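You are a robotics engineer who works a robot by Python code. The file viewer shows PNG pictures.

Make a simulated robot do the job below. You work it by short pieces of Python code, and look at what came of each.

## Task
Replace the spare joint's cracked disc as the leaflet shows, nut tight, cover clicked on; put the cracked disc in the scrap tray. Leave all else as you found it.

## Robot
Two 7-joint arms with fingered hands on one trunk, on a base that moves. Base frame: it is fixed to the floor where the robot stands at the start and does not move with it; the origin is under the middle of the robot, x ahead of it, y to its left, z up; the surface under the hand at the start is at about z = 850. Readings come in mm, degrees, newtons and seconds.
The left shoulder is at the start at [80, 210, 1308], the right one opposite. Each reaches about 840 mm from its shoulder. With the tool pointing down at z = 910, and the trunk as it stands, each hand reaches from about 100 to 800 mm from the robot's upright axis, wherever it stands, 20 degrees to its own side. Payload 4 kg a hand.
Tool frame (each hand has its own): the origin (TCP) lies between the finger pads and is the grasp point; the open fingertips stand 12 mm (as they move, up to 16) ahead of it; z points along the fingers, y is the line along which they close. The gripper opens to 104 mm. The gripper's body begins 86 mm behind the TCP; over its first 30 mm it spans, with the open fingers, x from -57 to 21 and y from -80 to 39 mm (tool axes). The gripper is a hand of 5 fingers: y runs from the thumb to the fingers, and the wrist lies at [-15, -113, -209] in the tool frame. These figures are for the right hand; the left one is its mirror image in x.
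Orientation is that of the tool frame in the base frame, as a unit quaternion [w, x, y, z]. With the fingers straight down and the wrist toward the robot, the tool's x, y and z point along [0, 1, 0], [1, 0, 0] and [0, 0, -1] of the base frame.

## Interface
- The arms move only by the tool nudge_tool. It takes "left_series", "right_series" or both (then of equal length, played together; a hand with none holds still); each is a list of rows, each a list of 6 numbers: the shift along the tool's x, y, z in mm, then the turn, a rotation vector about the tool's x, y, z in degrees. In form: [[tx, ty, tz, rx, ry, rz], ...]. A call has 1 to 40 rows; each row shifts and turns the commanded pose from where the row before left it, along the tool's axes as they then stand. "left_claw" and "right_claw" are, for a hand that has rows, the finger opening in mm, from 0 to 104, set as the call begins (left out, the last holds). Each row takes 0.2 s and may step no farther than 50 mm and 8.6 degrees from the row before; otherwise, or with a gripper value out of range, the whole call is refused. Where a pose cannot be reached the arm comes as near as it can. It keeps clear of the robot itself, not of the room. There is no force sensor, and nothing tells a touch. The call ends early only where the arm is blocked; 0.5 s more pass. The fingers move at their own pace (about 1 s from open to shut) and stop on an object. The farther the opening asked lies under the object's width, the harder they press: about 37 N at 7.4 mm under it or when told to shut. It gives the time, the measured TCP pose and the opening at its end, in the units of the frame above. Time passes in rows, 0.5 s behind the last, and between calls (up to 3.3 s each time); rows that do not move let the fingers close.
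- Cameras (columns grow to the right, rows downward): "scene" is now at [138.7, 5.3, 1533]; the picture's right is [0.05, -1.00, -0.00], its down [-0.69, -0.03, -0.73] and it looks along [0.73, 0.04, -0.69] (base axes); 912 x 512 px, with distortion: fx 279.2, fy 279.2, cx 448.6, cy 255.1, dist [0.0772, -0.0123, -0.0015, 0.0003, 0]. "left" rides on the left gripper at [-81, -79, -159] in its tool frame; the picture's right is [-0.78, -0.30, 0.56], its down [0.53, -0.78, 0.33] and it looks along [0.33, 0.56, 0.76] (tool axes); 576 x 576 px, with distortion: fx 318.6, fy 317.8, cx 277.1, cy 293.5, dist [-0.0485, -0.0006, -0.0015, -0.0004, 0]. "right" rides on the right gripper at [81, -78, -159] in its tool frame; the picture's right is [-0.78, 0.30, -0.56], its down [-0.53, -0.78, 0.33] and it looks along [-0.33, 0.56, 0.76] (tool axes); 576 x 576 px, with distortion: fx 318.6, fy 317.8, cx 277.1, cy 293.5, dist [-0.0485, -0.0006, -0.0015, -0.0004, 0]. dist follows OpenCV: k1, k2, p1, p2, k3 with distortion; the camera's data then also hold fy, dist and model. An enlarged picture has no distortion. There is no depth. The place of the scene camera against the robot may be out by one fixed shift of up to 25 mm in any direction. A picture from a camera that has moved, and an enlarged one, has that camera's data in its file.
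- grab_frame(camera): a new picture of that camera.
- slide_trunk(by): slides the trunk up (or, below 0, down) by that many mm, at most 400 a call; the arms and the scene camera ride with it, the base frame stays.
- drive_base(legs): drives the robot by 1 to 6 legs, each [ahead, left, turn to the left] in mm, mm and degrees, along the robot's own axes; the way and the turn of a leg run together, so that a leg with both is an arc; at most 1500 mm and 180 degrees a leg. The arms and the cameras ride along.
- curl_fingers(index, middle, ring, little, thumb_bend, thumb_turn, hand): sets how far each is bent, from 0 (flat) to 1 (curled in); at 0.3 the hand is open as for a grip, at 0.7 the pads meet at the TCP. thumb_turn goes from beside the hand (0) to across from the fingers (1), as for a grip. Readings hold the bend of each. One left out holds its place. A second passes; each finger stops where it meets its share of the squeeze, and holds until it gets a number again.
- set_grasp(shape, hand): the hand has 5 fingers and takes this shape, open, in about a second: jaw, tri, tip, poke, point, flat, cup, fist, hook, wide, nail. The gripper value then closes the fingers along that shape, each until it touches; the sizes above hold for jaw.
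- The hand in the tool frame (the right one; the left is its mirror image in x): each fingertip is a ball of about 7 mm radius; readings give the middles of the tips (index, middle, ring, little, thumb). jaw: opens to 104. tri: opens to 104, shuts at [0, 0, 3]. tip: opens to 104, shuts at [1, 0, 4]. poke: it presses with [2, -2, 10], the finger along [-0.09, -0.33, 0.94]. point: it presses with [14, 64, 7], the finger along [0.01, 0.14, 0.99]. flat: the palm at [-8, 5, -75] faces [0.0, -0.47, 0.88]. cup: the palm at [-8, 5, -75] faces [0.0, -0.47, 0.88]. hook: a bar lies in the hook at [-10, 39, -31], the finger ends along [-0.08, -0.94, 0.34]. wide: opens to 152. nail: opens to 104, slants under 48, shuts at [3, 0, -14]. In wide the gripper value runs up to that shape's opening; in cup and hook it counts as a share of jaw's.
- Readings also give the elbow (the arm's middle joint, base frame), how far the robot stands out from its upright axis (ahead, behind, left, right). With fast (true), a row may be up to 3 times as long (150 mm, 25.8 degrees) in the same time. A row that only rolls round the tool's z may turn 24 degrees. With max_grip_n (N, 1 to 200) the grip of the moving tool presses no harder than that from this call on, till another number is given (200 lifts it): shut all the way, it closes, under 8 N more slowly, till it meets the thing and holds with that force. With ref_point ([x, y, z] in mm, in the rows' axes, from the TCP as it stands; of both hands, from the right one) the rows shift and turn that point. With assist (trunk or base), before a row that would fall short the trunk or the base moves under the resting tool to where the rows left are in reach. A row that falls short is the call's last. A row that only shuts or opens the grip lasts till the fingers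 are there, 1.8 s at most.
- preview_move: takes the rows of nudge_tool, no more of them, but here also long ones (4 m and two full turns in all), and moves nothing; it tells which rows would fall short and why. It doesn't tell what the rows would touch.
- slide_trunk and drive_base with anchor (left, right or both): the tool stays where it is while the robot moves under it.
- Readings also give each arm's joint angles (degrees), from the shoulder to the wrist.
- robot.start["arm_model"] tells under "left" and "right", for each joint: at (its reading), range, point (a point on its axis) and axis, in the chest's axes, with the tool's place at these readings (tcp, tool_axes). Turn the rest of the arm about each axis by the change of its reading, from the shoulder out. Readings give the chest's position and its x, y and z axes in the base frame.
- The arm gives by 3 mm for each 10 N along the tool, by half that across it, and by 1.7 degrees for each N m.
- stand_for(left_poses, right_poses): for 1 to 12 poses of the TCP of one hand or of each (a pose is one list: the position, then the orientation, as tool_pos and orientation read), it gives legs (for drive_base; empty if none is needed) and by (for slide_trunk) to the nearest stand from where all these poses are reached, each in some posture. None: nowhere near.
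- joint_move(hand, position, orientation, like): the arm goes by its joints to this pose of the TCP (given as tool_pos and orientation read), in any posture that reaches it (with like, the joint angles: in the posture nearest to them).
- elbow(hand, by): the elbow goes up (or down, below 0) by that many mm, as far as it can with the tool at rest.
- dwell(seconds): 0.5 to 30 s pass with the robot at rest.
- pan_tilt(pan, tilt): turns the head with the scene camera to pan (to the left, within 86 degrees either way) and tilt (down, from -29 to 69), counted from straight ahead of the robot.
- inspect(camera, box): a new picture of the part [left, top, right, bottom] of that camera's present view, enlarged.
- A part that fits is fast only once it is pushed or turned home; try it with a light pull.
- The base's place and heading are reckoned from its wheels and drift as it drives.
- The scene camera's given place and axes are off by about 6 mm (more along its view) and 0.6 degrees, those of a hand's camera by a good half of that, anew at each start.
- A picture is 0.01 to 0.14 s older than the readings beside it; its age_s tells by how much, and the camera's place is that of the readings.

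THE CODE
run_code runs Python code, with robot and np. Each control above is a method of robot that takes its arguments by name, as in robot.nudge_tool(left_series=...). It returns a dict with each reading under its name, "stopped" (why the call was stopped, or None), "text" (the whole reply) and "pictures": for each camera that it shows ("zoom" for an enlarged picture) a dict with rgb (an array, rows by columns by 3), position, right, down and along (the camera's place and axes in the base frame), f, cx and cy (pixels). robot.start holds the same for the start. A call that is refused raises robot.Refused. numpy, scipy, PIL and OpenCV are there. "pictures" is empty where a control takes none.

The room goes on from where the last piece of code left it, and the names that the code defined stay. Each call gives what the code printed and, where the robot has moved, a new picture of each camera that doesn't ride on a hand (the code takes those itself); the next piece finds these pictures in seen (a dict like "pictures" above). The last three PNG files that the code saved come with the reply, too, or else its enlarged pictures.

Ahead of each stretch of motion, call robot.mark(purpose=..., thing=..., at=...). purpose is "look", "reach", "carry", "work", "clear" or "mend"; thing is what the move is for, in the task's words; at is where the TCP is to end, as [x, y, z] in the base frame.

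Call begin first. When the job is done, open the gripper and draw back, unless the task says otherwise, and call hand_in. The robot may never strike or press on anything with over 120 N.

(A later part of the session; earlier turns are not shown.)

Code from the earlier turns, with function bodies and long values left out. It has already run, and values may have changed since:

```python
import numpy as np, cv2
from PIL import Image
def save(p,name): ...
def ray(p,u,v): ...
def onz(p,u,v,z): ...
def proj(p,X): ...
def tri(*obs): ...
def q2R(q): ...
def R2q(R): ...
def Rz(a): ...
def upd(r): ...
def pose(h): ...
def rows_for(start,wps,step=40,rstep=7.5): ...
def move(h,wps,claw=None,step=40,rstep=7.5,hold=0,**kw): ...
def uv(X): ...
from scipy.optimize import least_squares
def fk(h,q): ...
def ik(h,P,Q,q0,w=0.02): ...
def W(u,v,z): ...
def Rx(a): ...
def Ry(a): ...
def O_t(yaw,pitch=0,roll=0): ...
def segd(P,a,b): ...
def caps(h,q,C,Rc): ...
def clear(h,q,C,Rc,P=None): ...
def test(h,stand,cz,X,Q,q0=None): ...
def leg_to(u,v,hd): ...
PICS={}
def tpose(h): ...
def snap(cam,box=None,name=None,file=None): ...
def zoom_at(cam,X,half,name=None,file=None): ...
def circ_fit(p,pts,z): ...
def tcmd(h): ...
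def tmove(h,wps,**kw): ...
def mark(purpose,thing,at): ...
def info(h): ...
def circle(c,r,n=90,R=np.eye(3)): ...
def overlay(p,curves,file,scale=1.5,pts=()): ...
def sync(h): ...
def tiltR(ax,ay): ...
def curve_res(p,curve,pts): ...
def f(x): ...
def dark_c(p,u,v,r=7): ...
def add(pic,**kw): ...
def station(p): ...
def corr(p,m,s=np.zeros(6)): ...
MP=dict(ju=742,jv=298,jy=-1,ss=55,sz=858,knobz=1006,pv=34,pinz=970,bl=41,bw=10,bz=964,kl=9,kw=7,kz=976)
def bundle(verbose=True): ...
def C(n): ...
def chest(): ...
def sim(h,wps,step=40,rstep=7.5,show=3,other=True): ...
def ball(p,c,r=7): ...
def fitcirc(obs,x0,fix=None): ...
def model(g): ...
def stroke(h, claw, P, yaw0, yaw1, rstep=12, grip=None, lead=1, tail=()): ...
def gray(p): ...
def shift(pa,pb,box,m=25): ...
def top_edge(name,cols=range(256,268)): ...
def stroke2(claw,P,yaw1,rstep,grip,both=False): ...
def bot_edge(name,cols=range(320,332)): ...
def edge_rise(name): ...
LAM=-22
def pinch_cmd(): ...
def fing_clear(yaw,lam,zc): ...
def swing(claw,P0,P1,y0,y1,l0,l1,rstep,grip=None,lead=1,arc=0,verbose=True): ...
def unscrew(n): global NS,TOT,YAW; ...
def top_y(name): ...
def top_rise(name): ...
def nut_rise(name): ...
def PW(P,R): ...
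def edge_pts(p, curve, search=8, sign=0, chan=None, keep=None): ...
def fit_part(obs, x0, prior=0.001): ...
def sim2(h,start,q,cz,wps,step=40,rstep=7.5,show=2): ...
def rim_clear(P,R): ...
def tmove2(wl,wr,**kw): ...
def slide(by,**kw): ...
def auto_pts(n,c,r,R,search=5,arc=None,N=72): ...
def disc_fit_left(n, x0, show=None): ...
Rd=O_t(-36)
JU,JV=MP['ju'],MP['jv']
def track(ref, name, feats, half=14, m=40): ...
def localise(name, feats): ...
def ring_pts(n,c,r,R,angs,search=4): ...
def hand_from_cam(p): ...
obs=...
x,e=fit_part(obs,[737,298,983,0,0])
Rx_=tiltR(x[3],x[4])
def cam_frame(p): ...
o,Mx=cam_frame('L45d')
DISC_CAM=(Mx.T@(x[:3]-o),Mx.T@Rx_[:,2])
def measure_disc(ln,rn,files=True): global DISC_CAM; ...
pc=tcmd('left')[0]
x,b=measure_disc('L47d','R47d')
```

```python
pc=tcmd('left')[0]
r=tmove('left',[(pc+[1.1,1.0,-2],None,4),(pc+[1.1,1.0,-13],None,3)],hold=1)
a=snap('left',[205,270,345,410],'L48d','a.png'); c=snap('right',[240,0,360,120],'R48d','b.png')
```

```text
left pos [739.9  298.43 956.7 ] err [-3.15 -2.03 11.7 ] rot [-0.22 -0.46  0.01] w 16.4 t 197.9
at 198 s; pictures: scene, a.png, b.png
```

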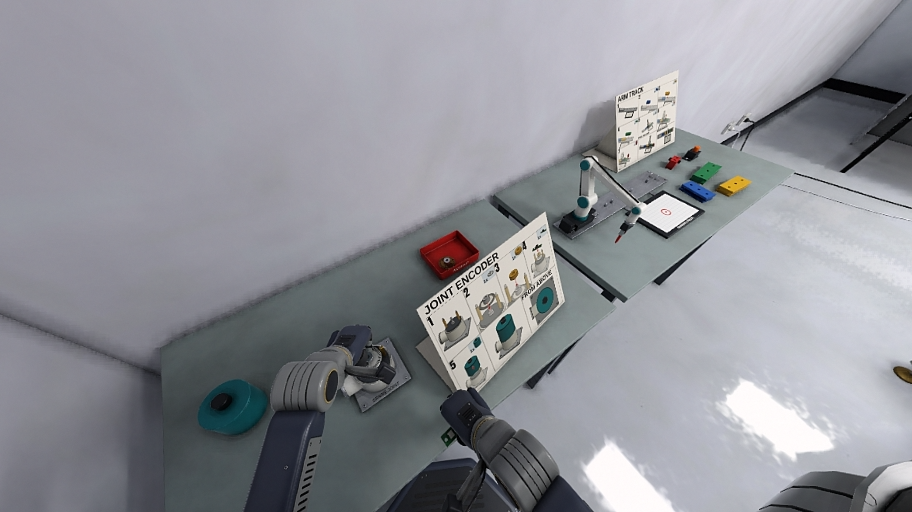

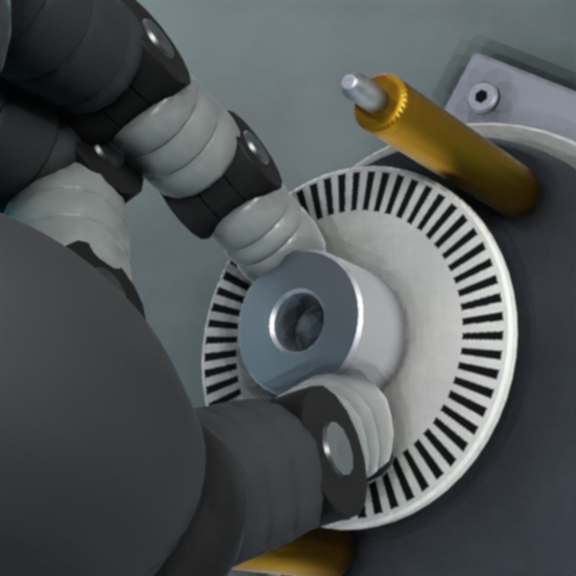

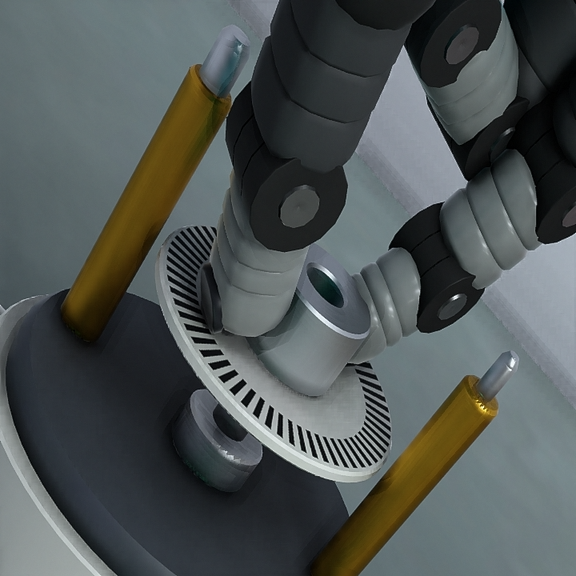

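```python
localise('L48d',dict(pinR=(350,81),sBR=dark_c(PICS['L48d'],482,96,8)))
localise('R48d',track('R45d','R48d',dict(pinL=(234,30),pinR=(510,355))))
obs=[('L48d',0,10.9,[(306,250),(344,270),(362,314),(351,358),(239,328),(256,281),(253,377)]),('L48d',0,4.6,[(299,289),(324,318),(293,352),(270,323)]),
 ('L48d',-14.1,28,[(372,166),(440,186),(498,250),(513,327),(494,422),(437,495),(372,526),(202,362),(219,277),(304,184)]),
 ('R48d',0,10.9,[(369,324),(358,337),(324,317),(297,283)]),
 ('R48d',-14.1,28,[(190,226),(162,250),(175,312),(230,392),(295,452),(350,476),(380,466),(392,435),(370,372)])]
x,e=fit_part(obs,[739,298,958,0,0]); print(x,e); Rx_=tiltR(x[3],x[4]); print('bottom centre - axis',x[:3]-16.1*Rx_[:,2]-[JU,JV,0])
for n,fn in(('L48d','a.png'),('R48d','b.png')): overlay(C(n),[circle(x[:3],10.9,90,Rx_),circle(x[:3],4.6,90,Rx_),circle(x[:3]-14.1*Rx_[:,2],28,90,Rx_),circle((JU,JV,955.5),3)],fn,pts=[model(MP)[k] for k in('pinL','pinR','shaft')])
info('left')
z=snap('left',[235,305,331,401],None,'c.png')
```

```text
L48d loc ['pinR', 'sBR'] [0.07 1.04 0.01] 0.6
R48d loc ['pinL', 'pinR'] [0.3  0.13 0.87] 0.7
[739.09 297.15 960.1    0.18  -0.32] 1.85
bottom centre - axis [  0.08  -0.39 944.  ]
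q [1.5, -13.2, -7.5, 113.7, -1.6, -63.1, -0.4] elbow [ 418.85  547.54 1089.6 ] chest [429.4, 219.5, 1378.5] 
 tips [[0.1, 15.4, 3.8], [7.6, -3.2, -58.0], [24.4, -4.5, -64.8], [36.8, -5.1, -71.2], [0.1, -14.7, 2.7]] bend [0.64, 1.0, 1.0, 1.0, 0.65, 1.0]
at 198 s; pictures: a.png, b.png, c.png
```

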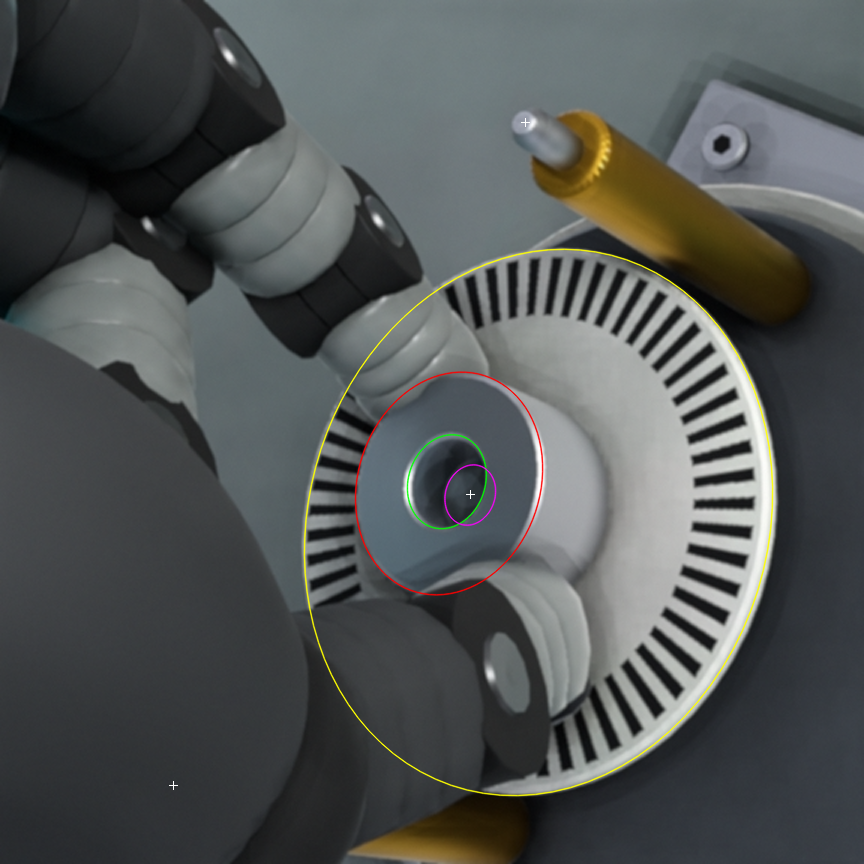

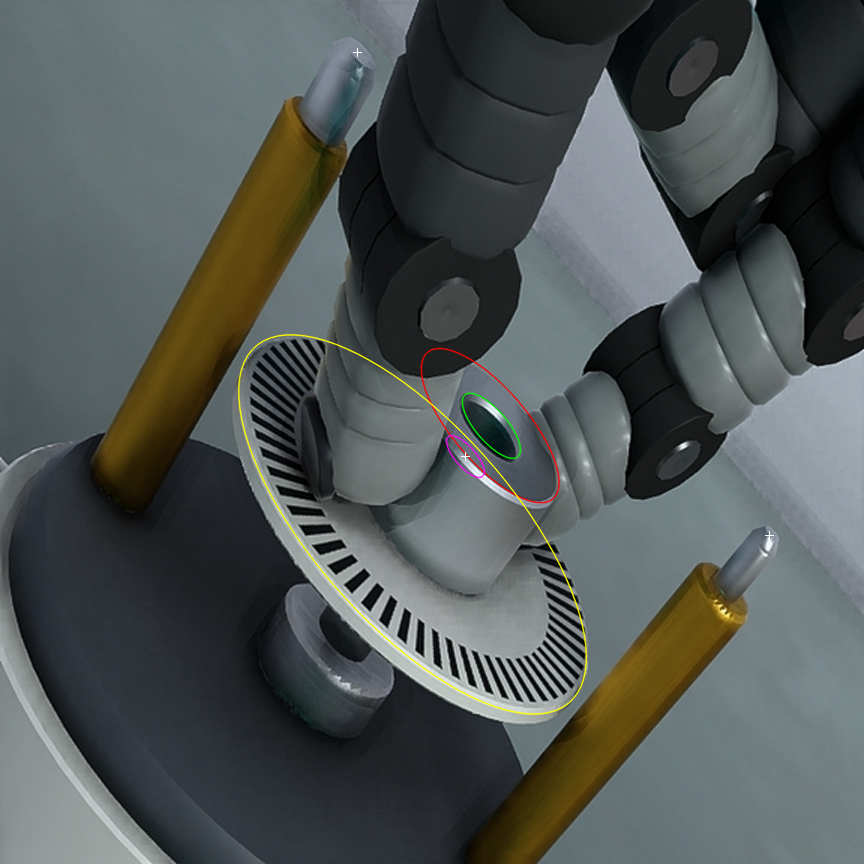

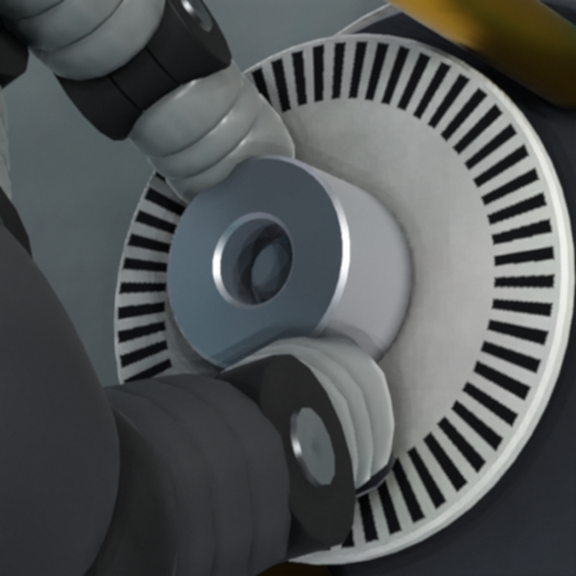

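```python
pc=pinch_cmd(); R1=O_t(-24)
r=tmove('left',[(PW(pc+[0,0.4,5],Rd),Rd,6),(PW(pc+[0,0.4,4],R1),R1)],rstep=4.1,hold=1)
a=snap('left',[205,270,345,410],'L49d','a.png'); c=snap('right',[240,0,360,120],'R49d','b.png')
```

```text
left pos [739.9  298.97 956.5 ] err [-3.19 -1.96  7.5 ] rot [-0.24  0.09 -0.24] w 17.1 t 199.1
at 199 s; pictures: scene, a.png, b.png
```

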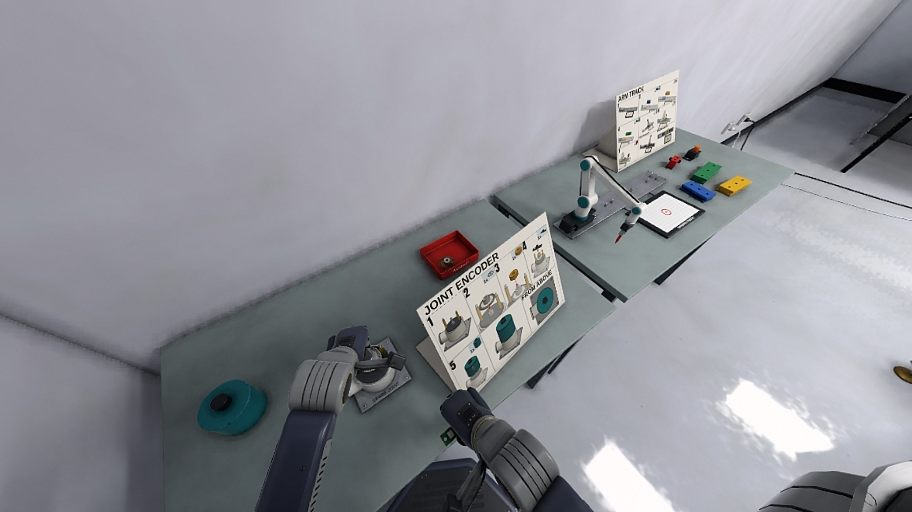

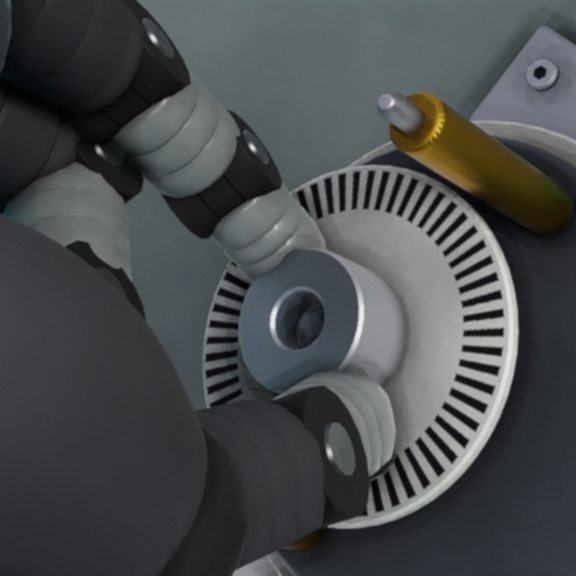

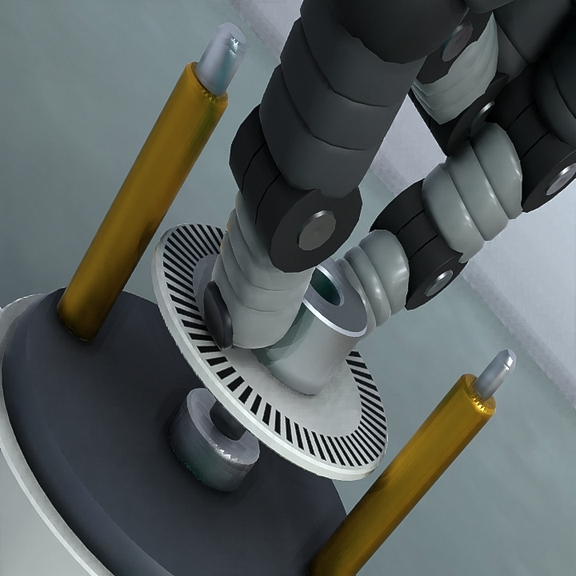

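```python
im=np.asarray(PICS['R44d']['rgb']).astype(np.uint8)
M=cv2.getRotationMatrix2D((255,385),34.5,3.6); M[:,2]+=np.array([400-255,400-385])
Image.fromarray(cv2.convertScaleAbs(cv2.warpAffine(im,M,(800,800),flags=cv2.INTER_CUBIC),alpha=1.4)).save('a.png')
c=snap('right',[255,20,351,116],'R49z','b.png')
z=snap('left',[235,275,331,371],'L49z','c.png')
```

```text
at 199 s; pictures: a.png, b.png, c.png
```

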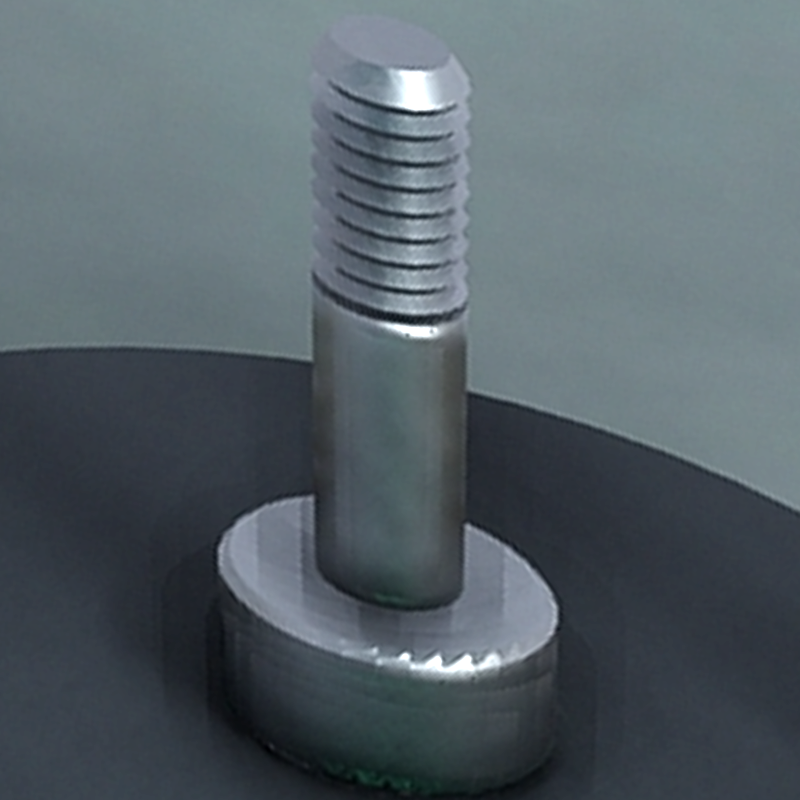

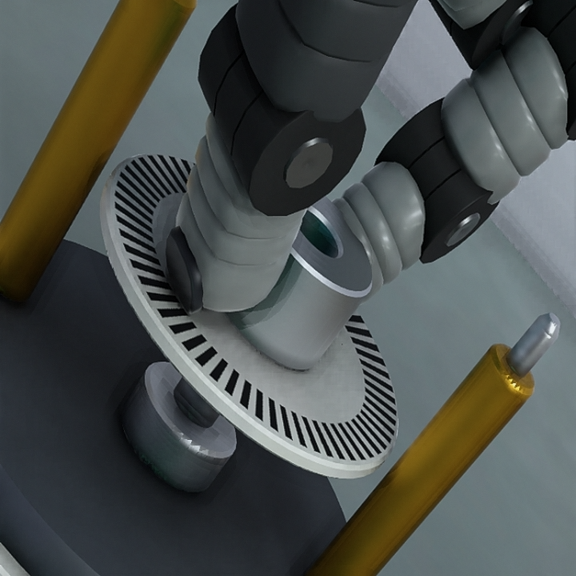

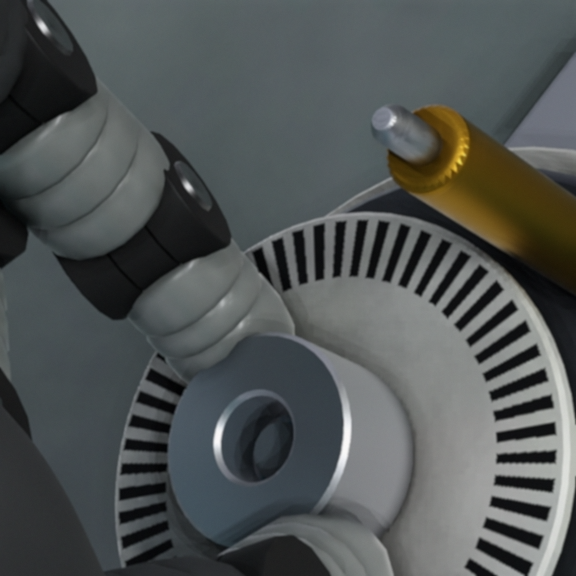

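```python
from scipy.ndimage import map_coordinates as mc_
def unwrap(n,c,R,r0=17,r1=30,na=720):
    rs=np.arange(r0,r1,0.05); a=np.linspace(0,2*np.pi,na,endpoint=False)
    P=c+(np.stack([rs[:,None]*np.cos(a),rs[:,None]*np.sin(a),0*rs[:,None]*a],-1).reshape(-1,3))@R.T
    q=proj(C(n),P); g=np.asarray(PICS[n]['rgb']).astype(np.float32).mean(2)
    return mc_(g,[q[:,1],q[:,0]],order=1).reshape(len(rs),na),rs,a
def stripe_ends(n,c,R,sectors):
    U,rs,a=unwrap(n,c,R); mid=U[(rs>22.5)&(rs<24.5)].mean(0); out=[[],[]]
    from scipy.signal import find_peaks
    pk,_=find_peaks(-cv2.GaussianBlur(mid[None],(0,0),1)[0],prominence=40,distance=7)
    for i in pk:
        d=np.degrees(a[i])
        if not any((d-lo)%360<(hi-lo) for lo,hi in sectors): continue
        col=U[:,max(0,i-1):i+2].mean(1); dark=col[(rs>22.5)&(rs<24.5)].mean(); j0=np.searchsorted(rs,23.5)
        for side,sg in((0,-1),(1,1)):
            seg=col[j0::sg][:110]; th=(dark+np.percentile(seg,92))/2; k=np.argmax(seg>th)
            if k>0:
                rr=23.5+sg*0.05*(k-1+(th-seg[k-1])/(seg[k]-seg[k-1])); out[side].append(proj(C(n),c+R@np.array([rr*np.cos(a[i]),rr*np.sin(a[i]),0]))[0])
    return out
def fit_stripes(views,x0,radii=None):
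    x=np.r_[x0,20.3,26.5] if radii is None else np.r_[x0,radii]
    for it in range(3):
        R=tiltR(x[3],x[4]); E=[(n,stripe_ends(n,x[:3],R,s)) for n,s in views]
        def f(y):
            R=tiltR(y[3],y[4]); r=[curve_res(C(n),circle(y[:3],y[5+k],300,R),e[k]) for n,e in E for k in(0,1) if len(e[k])]
            return np.r_[np.concatenate(r),(1e-3 if radii is None else 100)*(y[5:]-x[5:])]
        s=least_squares(f,x,loss='cauchy',f_scale=0.7); x=s.x
    print('stripes',x,'median res',round(float(np.median(np.abs(s.fun))),2),[(n,len(e[0]),len(e[1])) for n,e in E]); return x
localise('L49d',dict(pinR=(387,102),sBR=dark_c(PICS['L49d'],541,73,8)))
localise('R49d',dict(pinL=(234,31),pinR=(510,356)))
x=fit_stripes([('L49d',[(-150,-50),(20,70),(170,260)]),('R49d',[(50,290)])],[739.1,297.3,946,0,0])
R=tiltR(x[3],x[4]); print('bottom - axis',x[:3]-2*R[:,2]-[JU,JV,0])
pl=model(MP)['pinL'];pr=model(MP)['pinR']
def cyl_sil(p,c,r,z0,z1):
    d=np.array(c[:2])-p['position'][:2]; n=np.array([-d[1],d[0]])/np.linalg.norm(d)
    return [np.array([[*(np.array(c[:2])+s*r*n),z0],[*(np.array(c[:2])+s*r*n),z1]]) for s in(1,-1)]
for n,fn in(('L49d','a.png'),('R49d','b.png')):
    q=C(n); overlay(q,[circle(x[:3],x[5],90,R),circle(x[:3],x[6],90,R),circle(x[:3]+14.1*R[:,2],4.6,90,R),circle((JU,JV,928.2),9)]+cyl_sil(q,pl,4,920,967)+cyl_sil(q,pr,4,920,967)+cyl_sil(q,(JU,JV),4,928,940),fn,scale=1.8)
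```

```text
L49d loc ['pinR', 'sBR'] [ 0.37 -0.18  0.41] 0.6
R49d loc ['pinL', 'pinR'] [ 0.58 -0.01  0.65] 0.9
stripes [739.81 297.27 946.42   0.09   0.05  20.34  26.7 ] median res 0.17 [('L49d', 32, 32), ('R49d', 38, 38)]
bottom - axis [  0.71  -0.33 944.42]
at 199 s; pictures: a.png, b.png
```

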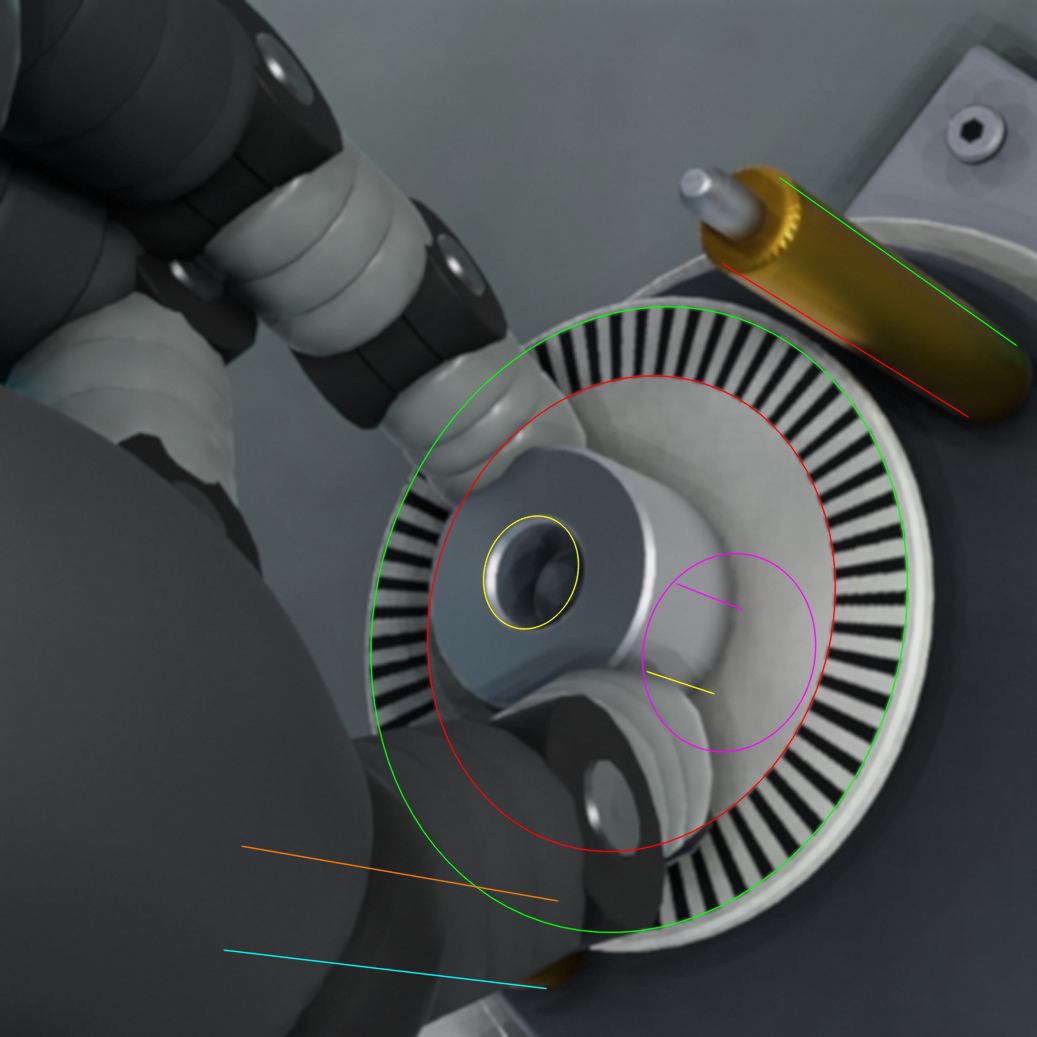

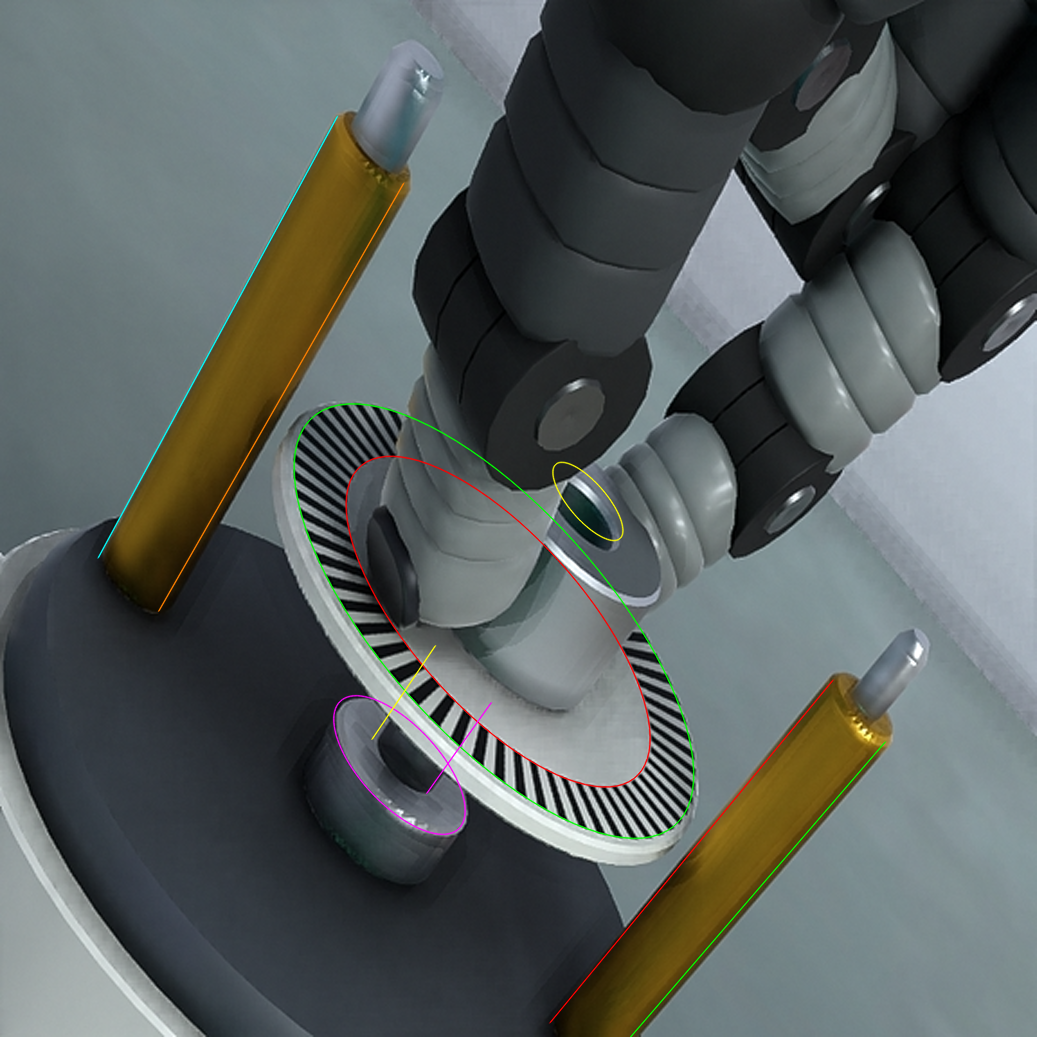

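```python
STR=(x[5],x[6])
pc=pinch_cmd()
r=tmove('left',[(PW(pc+[-0.3,0,2],R1),R1,3),(PW(pc+[-1.3,0.2,1.5],R1),R1,0.6),(PW(pc+[-1.3,0.2,-1],R1),R1,1.3)],hold=1)
a=snap('left',[205,270,345,410],'L50d','a.png'); c=snap('right',[240,0,360,120],'R50d','b.png')
print(shift(PICS['R49d'],c,(290,420,390,485),40))
```

```text
left pos [738.3 299.2 951.7] err [-3.49 -1.93  3.7 ] rot [-0.08  0.24 -0.24] w 17.1 t 200.4
(array([-17.84,  20.8 ]), 0.9304697513580322)
at 200 s; pictures: scene, a.png, b.png
```

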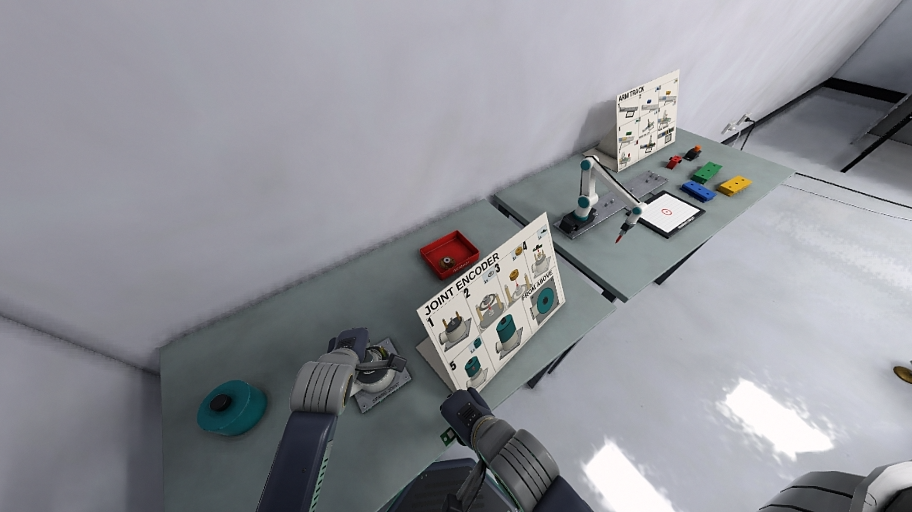

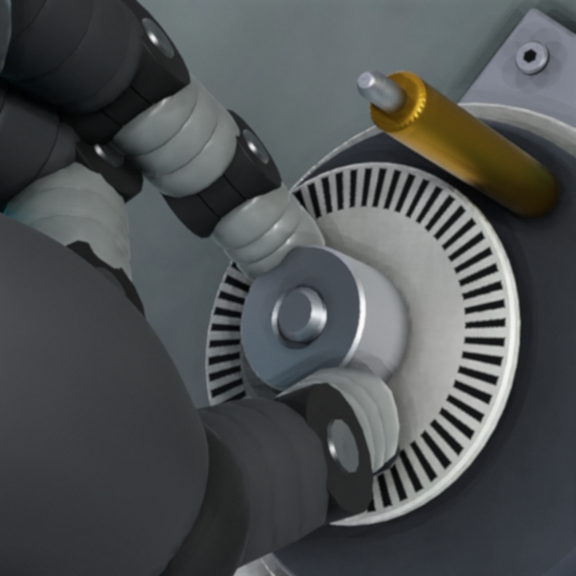

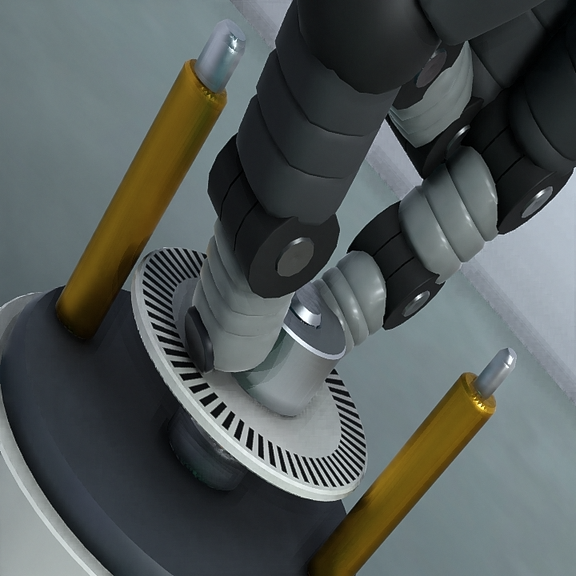

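```python
pc=pinch_cmd(); R2=O_t(-32)
r=tmove('left',[(PW(pc+[0,-0.3,-9],R2),R2,3),(PW(pc+[0,-0.3,-15],R2),R2,2)],hold=1)
a=snap('left',[205,270,345,410],'L51d','a.png'); c=snap('right',[240,0,360,120],'R51d','b.png')
localise('L51d',track('L50d','L51d',dict(pinR=(367,79),sBR=dark_c(PICS['L50d'],532,55,8))) or dict(pinR=(367,79)))
localise('R51d',track('R45d','R51d',dict(pinL=(234,30),pinR=(510,355))))
x=fit_stripes([('L51d',[(-150,-50),(20,70),(170,260)]),('R51d',[(50,290)])],[739.1,297.6,931,0,0],STR)
```

```text
left pos [738.97 299.68 942.3 ] err [-2.79 -1.1   9.3 ] rot [-0.32  0.03 -0.04] w 17.4 t 202.0
L51d loc ['pinR', 'sBR'] [-0.09 -0.31  0.27] 1.0
R51d loc ['pinR'] [0.25 0.14 0.71] 0.2
stripes [739.17 297.84 931.71   0.37   0.39  20.33  26.69] median res 0.29 [('L51d', 29, 29), ('R51d', 36, 36)]
at 202 s; pictures: scene, a.png, b.png
```

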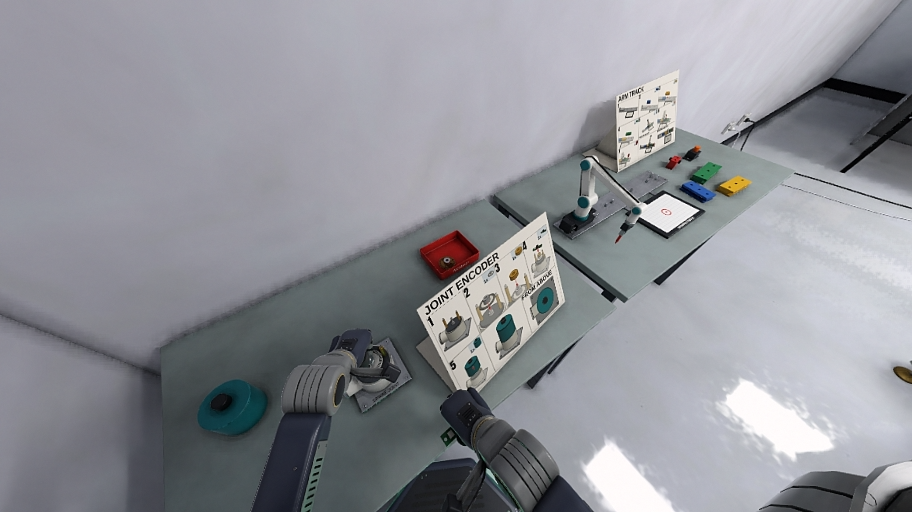

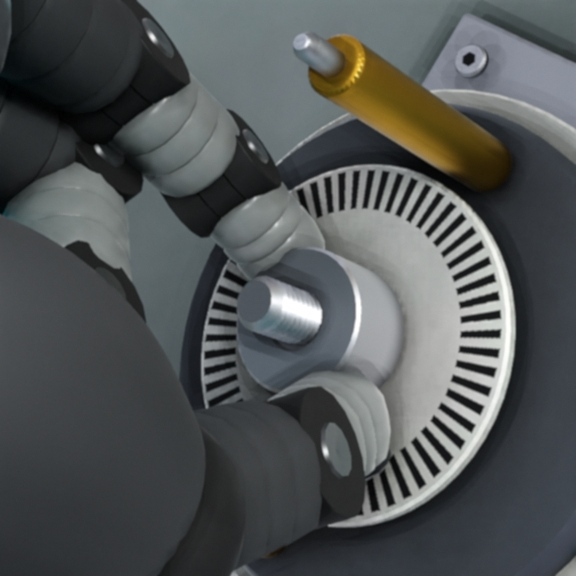

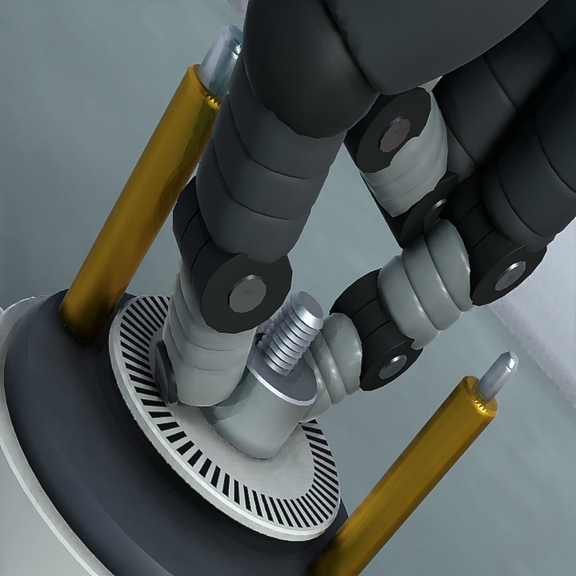

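```python
xo=fit_stripes([('L28j',[(-150,-100),(-60,-20),(10,60),(190,250)]),('R28j',[(60,170),(230,290)])],[739.1,297.6,931.3,0,0],STR)
save(PICS['L27n'],'a.png')
s=zoom_at('scene',(799,424,860),20,'S52n','b.png'); rr=zoom_at('right',(799,424,860),40,'R52n','c.png')
```

```text
stripes [738.55 297.58 931.95  -0.42  -0.13  20.34  26.71] median res 0.31 [('L28j', 17, 17), ('R28j', 25, 25)]
at 202 s; pictures: a.png, b.png, c.png
```

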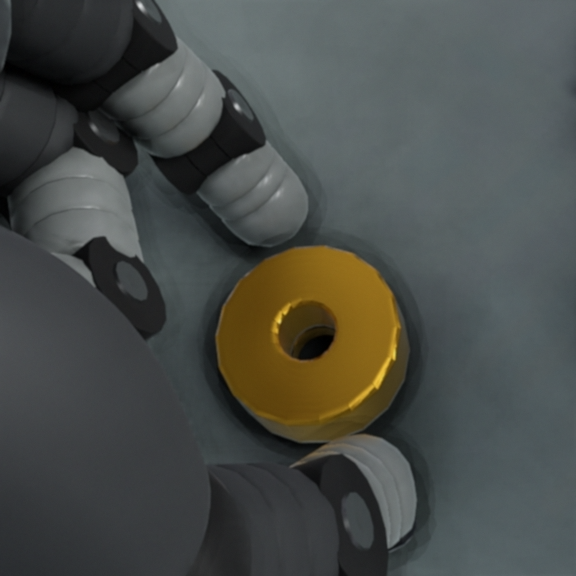

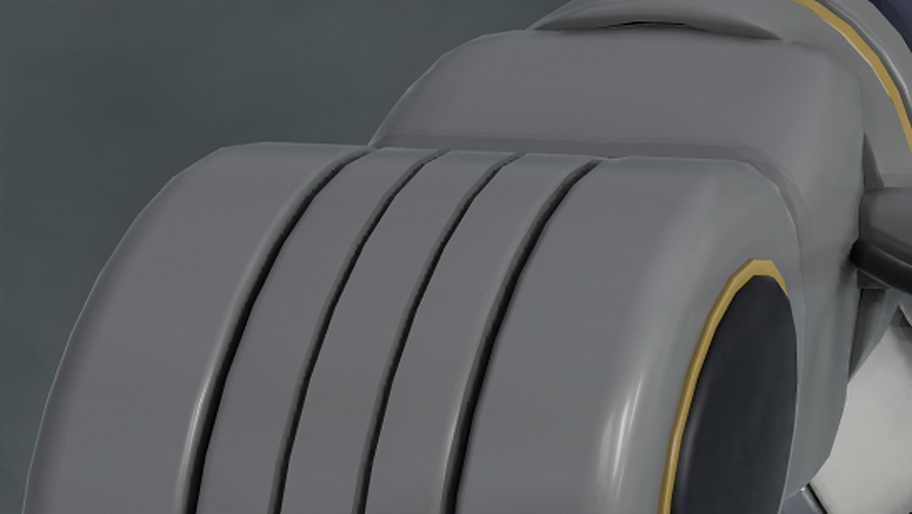

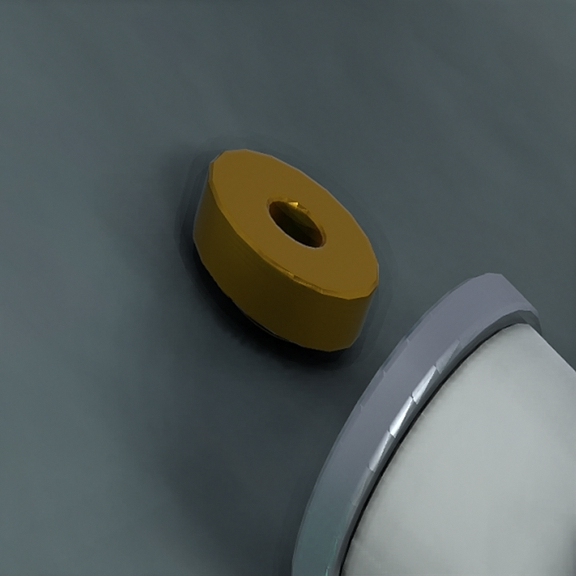

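```python
N,e=tri((C('L27n'),304,330),(C('R28n'),303,281),(C('R52n'),297,222)); print(N,e)
mark('clear','new disc',(JU,JV,995))
pc=pinch_cmd()
r=tmove('left',[(PW(pc+[0,0,4.5],R2),R2)],claw=33,hold=1)
mark('reach','nut',(N[0],N[1],862))
pc=pinch_cmd(); Rn=O_t(-20,0,LAM); off=np.array([2.5,1.0,-4.0])
r=tmove('left',[(PW(pc+[0,0,22],R2),R2,22),(PW(pc+[0,0,52],R2),R2,30),(PW((775,365,988),O_t(-27,0,-10)),O_t(-27,0,-10),30),(PW((802,422,945),Rn),Rn,30),(PW(N+off+[0,0,16],Rn),Rn,24)],hold=1); info('left')
a=snap('left',[205,270,345,410],'L53n','a.png'); rr=zoom_at('right',N+[0,0,8],40,'R53n','b.png')
c=snap('right',[240,0,360,120],'R53j','c.png')
```

```text
[799.68 423.16 863.6 ] [0.54, 0.51, 0.81]
left pos [737.42 297.34 942.3 ] err [-4.34 -3.44  4.8 ] rot [ 0.19  0.31 -0.04] w 28.1 t 202.9
left pos [798.4  422.59 881.8 ] err [-4.6  -2.67  2.95] rot [-0.09  0.01 -0.44] w 35.0 t 205.8
q [20.9, -9.5, 17.5, 92.7, 41.5, -62.4, -33.2] elbow [ 424.05  506.69 1083.7 ] chest [431.5, 215.9, 1377.7] 
 tips [[-0.5, 24.3, 3.7], [9.4, -3.7, -47.5], [24.9, -6.9, -56.0], [35.8, -7.6, -61.9], [0.7, -24.8, 3.0]] bend [0.57, 0.93, 0.95, 0.96, 0.56, 1.0]
at 206 s; pictures: scene, a.png, b.png, c.png
```

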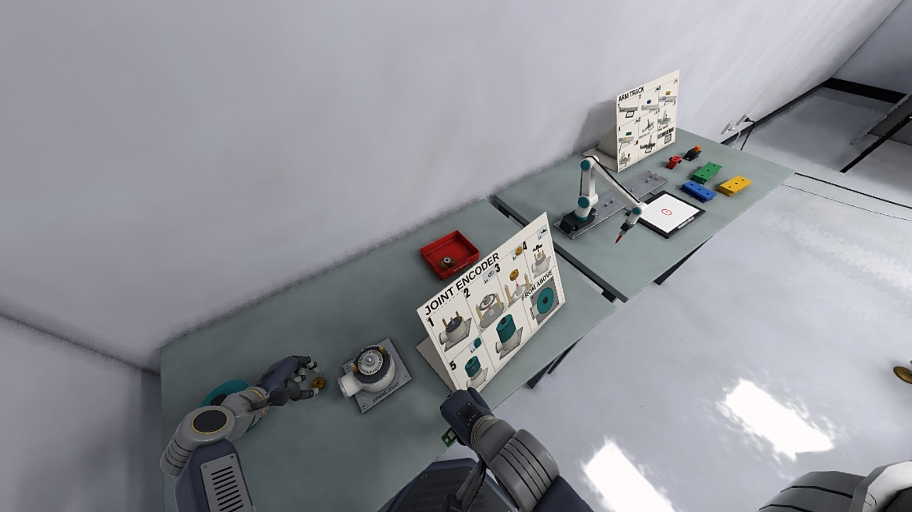

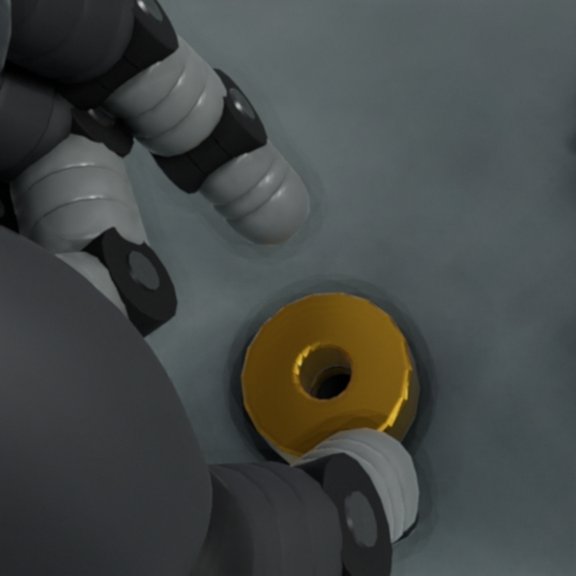

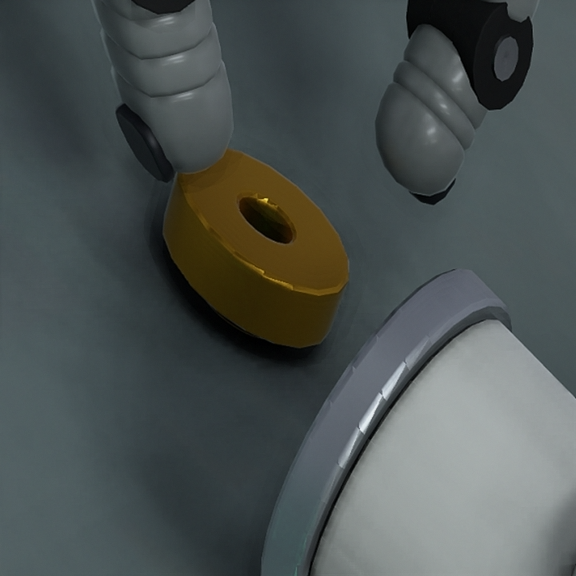

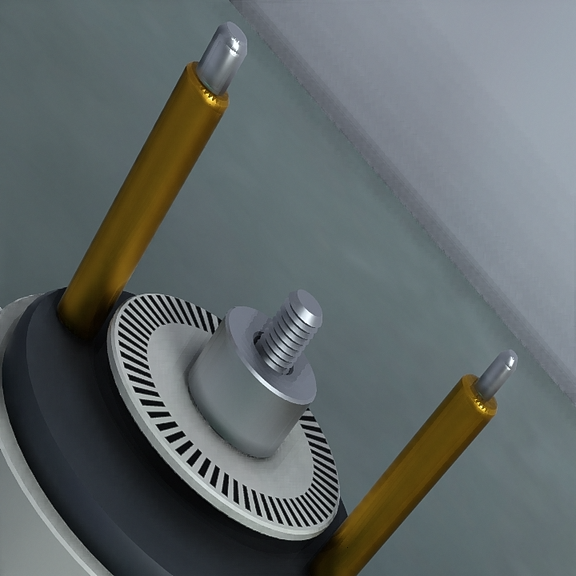

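```python
ZN=863.5
ref=onz(C('L26n'),306.7,329.2,ZN)-C('L26n')['position']
now=onz(C('L53n'),322.5,371,ZN)-C('L53n')['position']
d=now-ref; print(d, 'pinch rel. nut top at ref', C('L26n')['position'])
pc=pinch_cmd()
r=tmove('left',[(PW(pc+[d[0],d[1],-8],Rn),Rn,10),(PW(pc+d+[0,0,-0.3],Rn),Rn,6)],hold=1)
a=snap('left',[205,270,345,410],'L54n','a.png'); rr=zoom_at('right',N+[0,0,8],40,'R54n','b.png')
dd,s=shift(PICS['L27n'],a,(260,285,350,375),30); print(dd,s)
print(onz(C(a),304+dd[0],330+dd[1],ZN)-C(a)['position']-ref)
```

```text
[  2.26   0.33 -20.2 ] pinch rel. nut top at ref [ 720.99  436.   1040.53]
left pos [802.18 424.19 862.6 ] err [-3.08 -1.4   4.25] rot [-0.18  0.08 -0.55] w 35.0 t 207.0
[13.2  10.06] 0.9898484945297241
[-2.11 -0.82  1.  ]
at 207 s; pictures: scene, a.png, b.png
```

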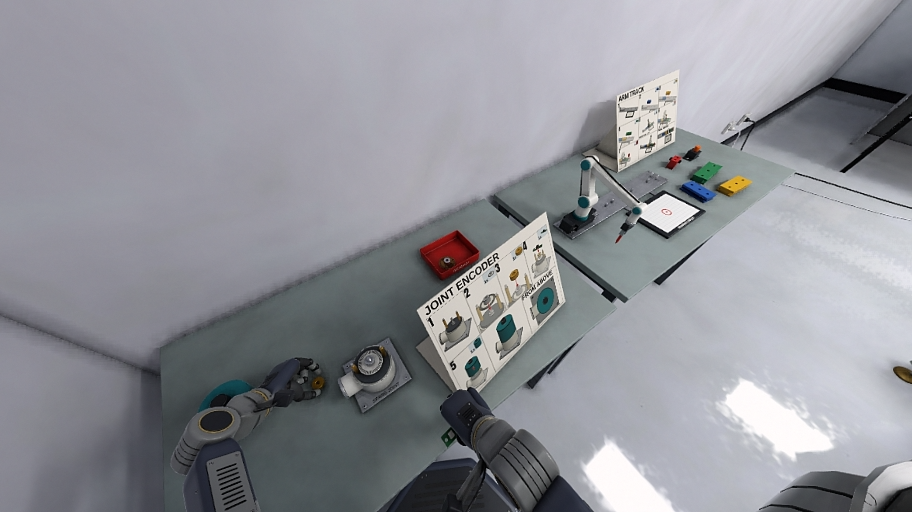

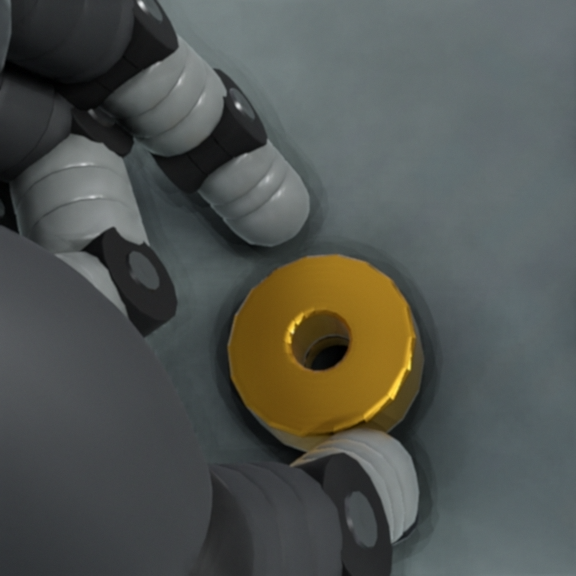

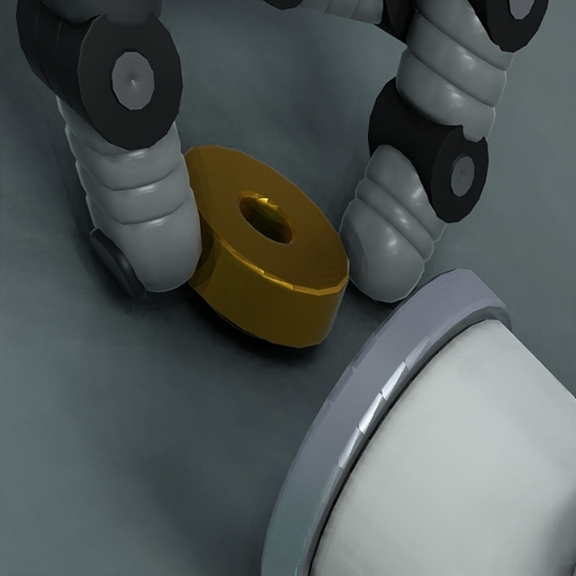

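```python
pc=pinch_cmd()
r=tmove('left',[(PW(pc+[-1.7,-0.7,0.2],Rn),Rn,10)],hold=1)
a=snap('left',[205,270,345,410],'L55n','a.png')
dd,s=shift(PICS['L27n'],a,(260,285,350,375),30); e=onz(C(a),304+dd[0],330+dd[1],ZN)-C(a)['position']-ref; lat=e@Rz(-20)[:,1]; print(dd,e,'lateral',lat)
if abs(lat)<0.9:
    r=tmove('left',[],claw=0,hold=1,max_grip_n=10); info('left')
    a=snap('left',[205,270,345,410],'L56n','b.png'); rr=zoom_at('right',N+[0,0,8],40,'R56n','c.png')
```

```text
left pos [799.98 423.75 862.7 ] err [-3.58 -1.13  4.15] rot [-0.17 -0.04 -0.27] w 34.9 t 207.5
[-2.75 -1.58] [ 1.19 -0.15  0.7 ] lateral 0.26394475862001127
left pos [799.98 423.75 862.8 ] err [-3.58 -1.13  4.25] rot [-0.17 -0.04 -0.27] w 24.1 t 208.4
q [20.9, -9.0, 17.5, 88.3, 42.8, -59.5, -36.2] elbow [ 431.54  507.61 1086.4 ] chest [431.8, 218.4, 1379.3] 
 tips [[0.1, 17.4, 4.8], [9.4, -3.7, -47.5], [24.9, -6.9, -56.0], [35.8, -7.6, -61.9], [-1.0, -20.8, 2.6]] bend [0.61, 0.93, 0.95, 0.96, 0.6, 1.0]
at 208 s; pictures: scene, a.png, b.png, c.png
```

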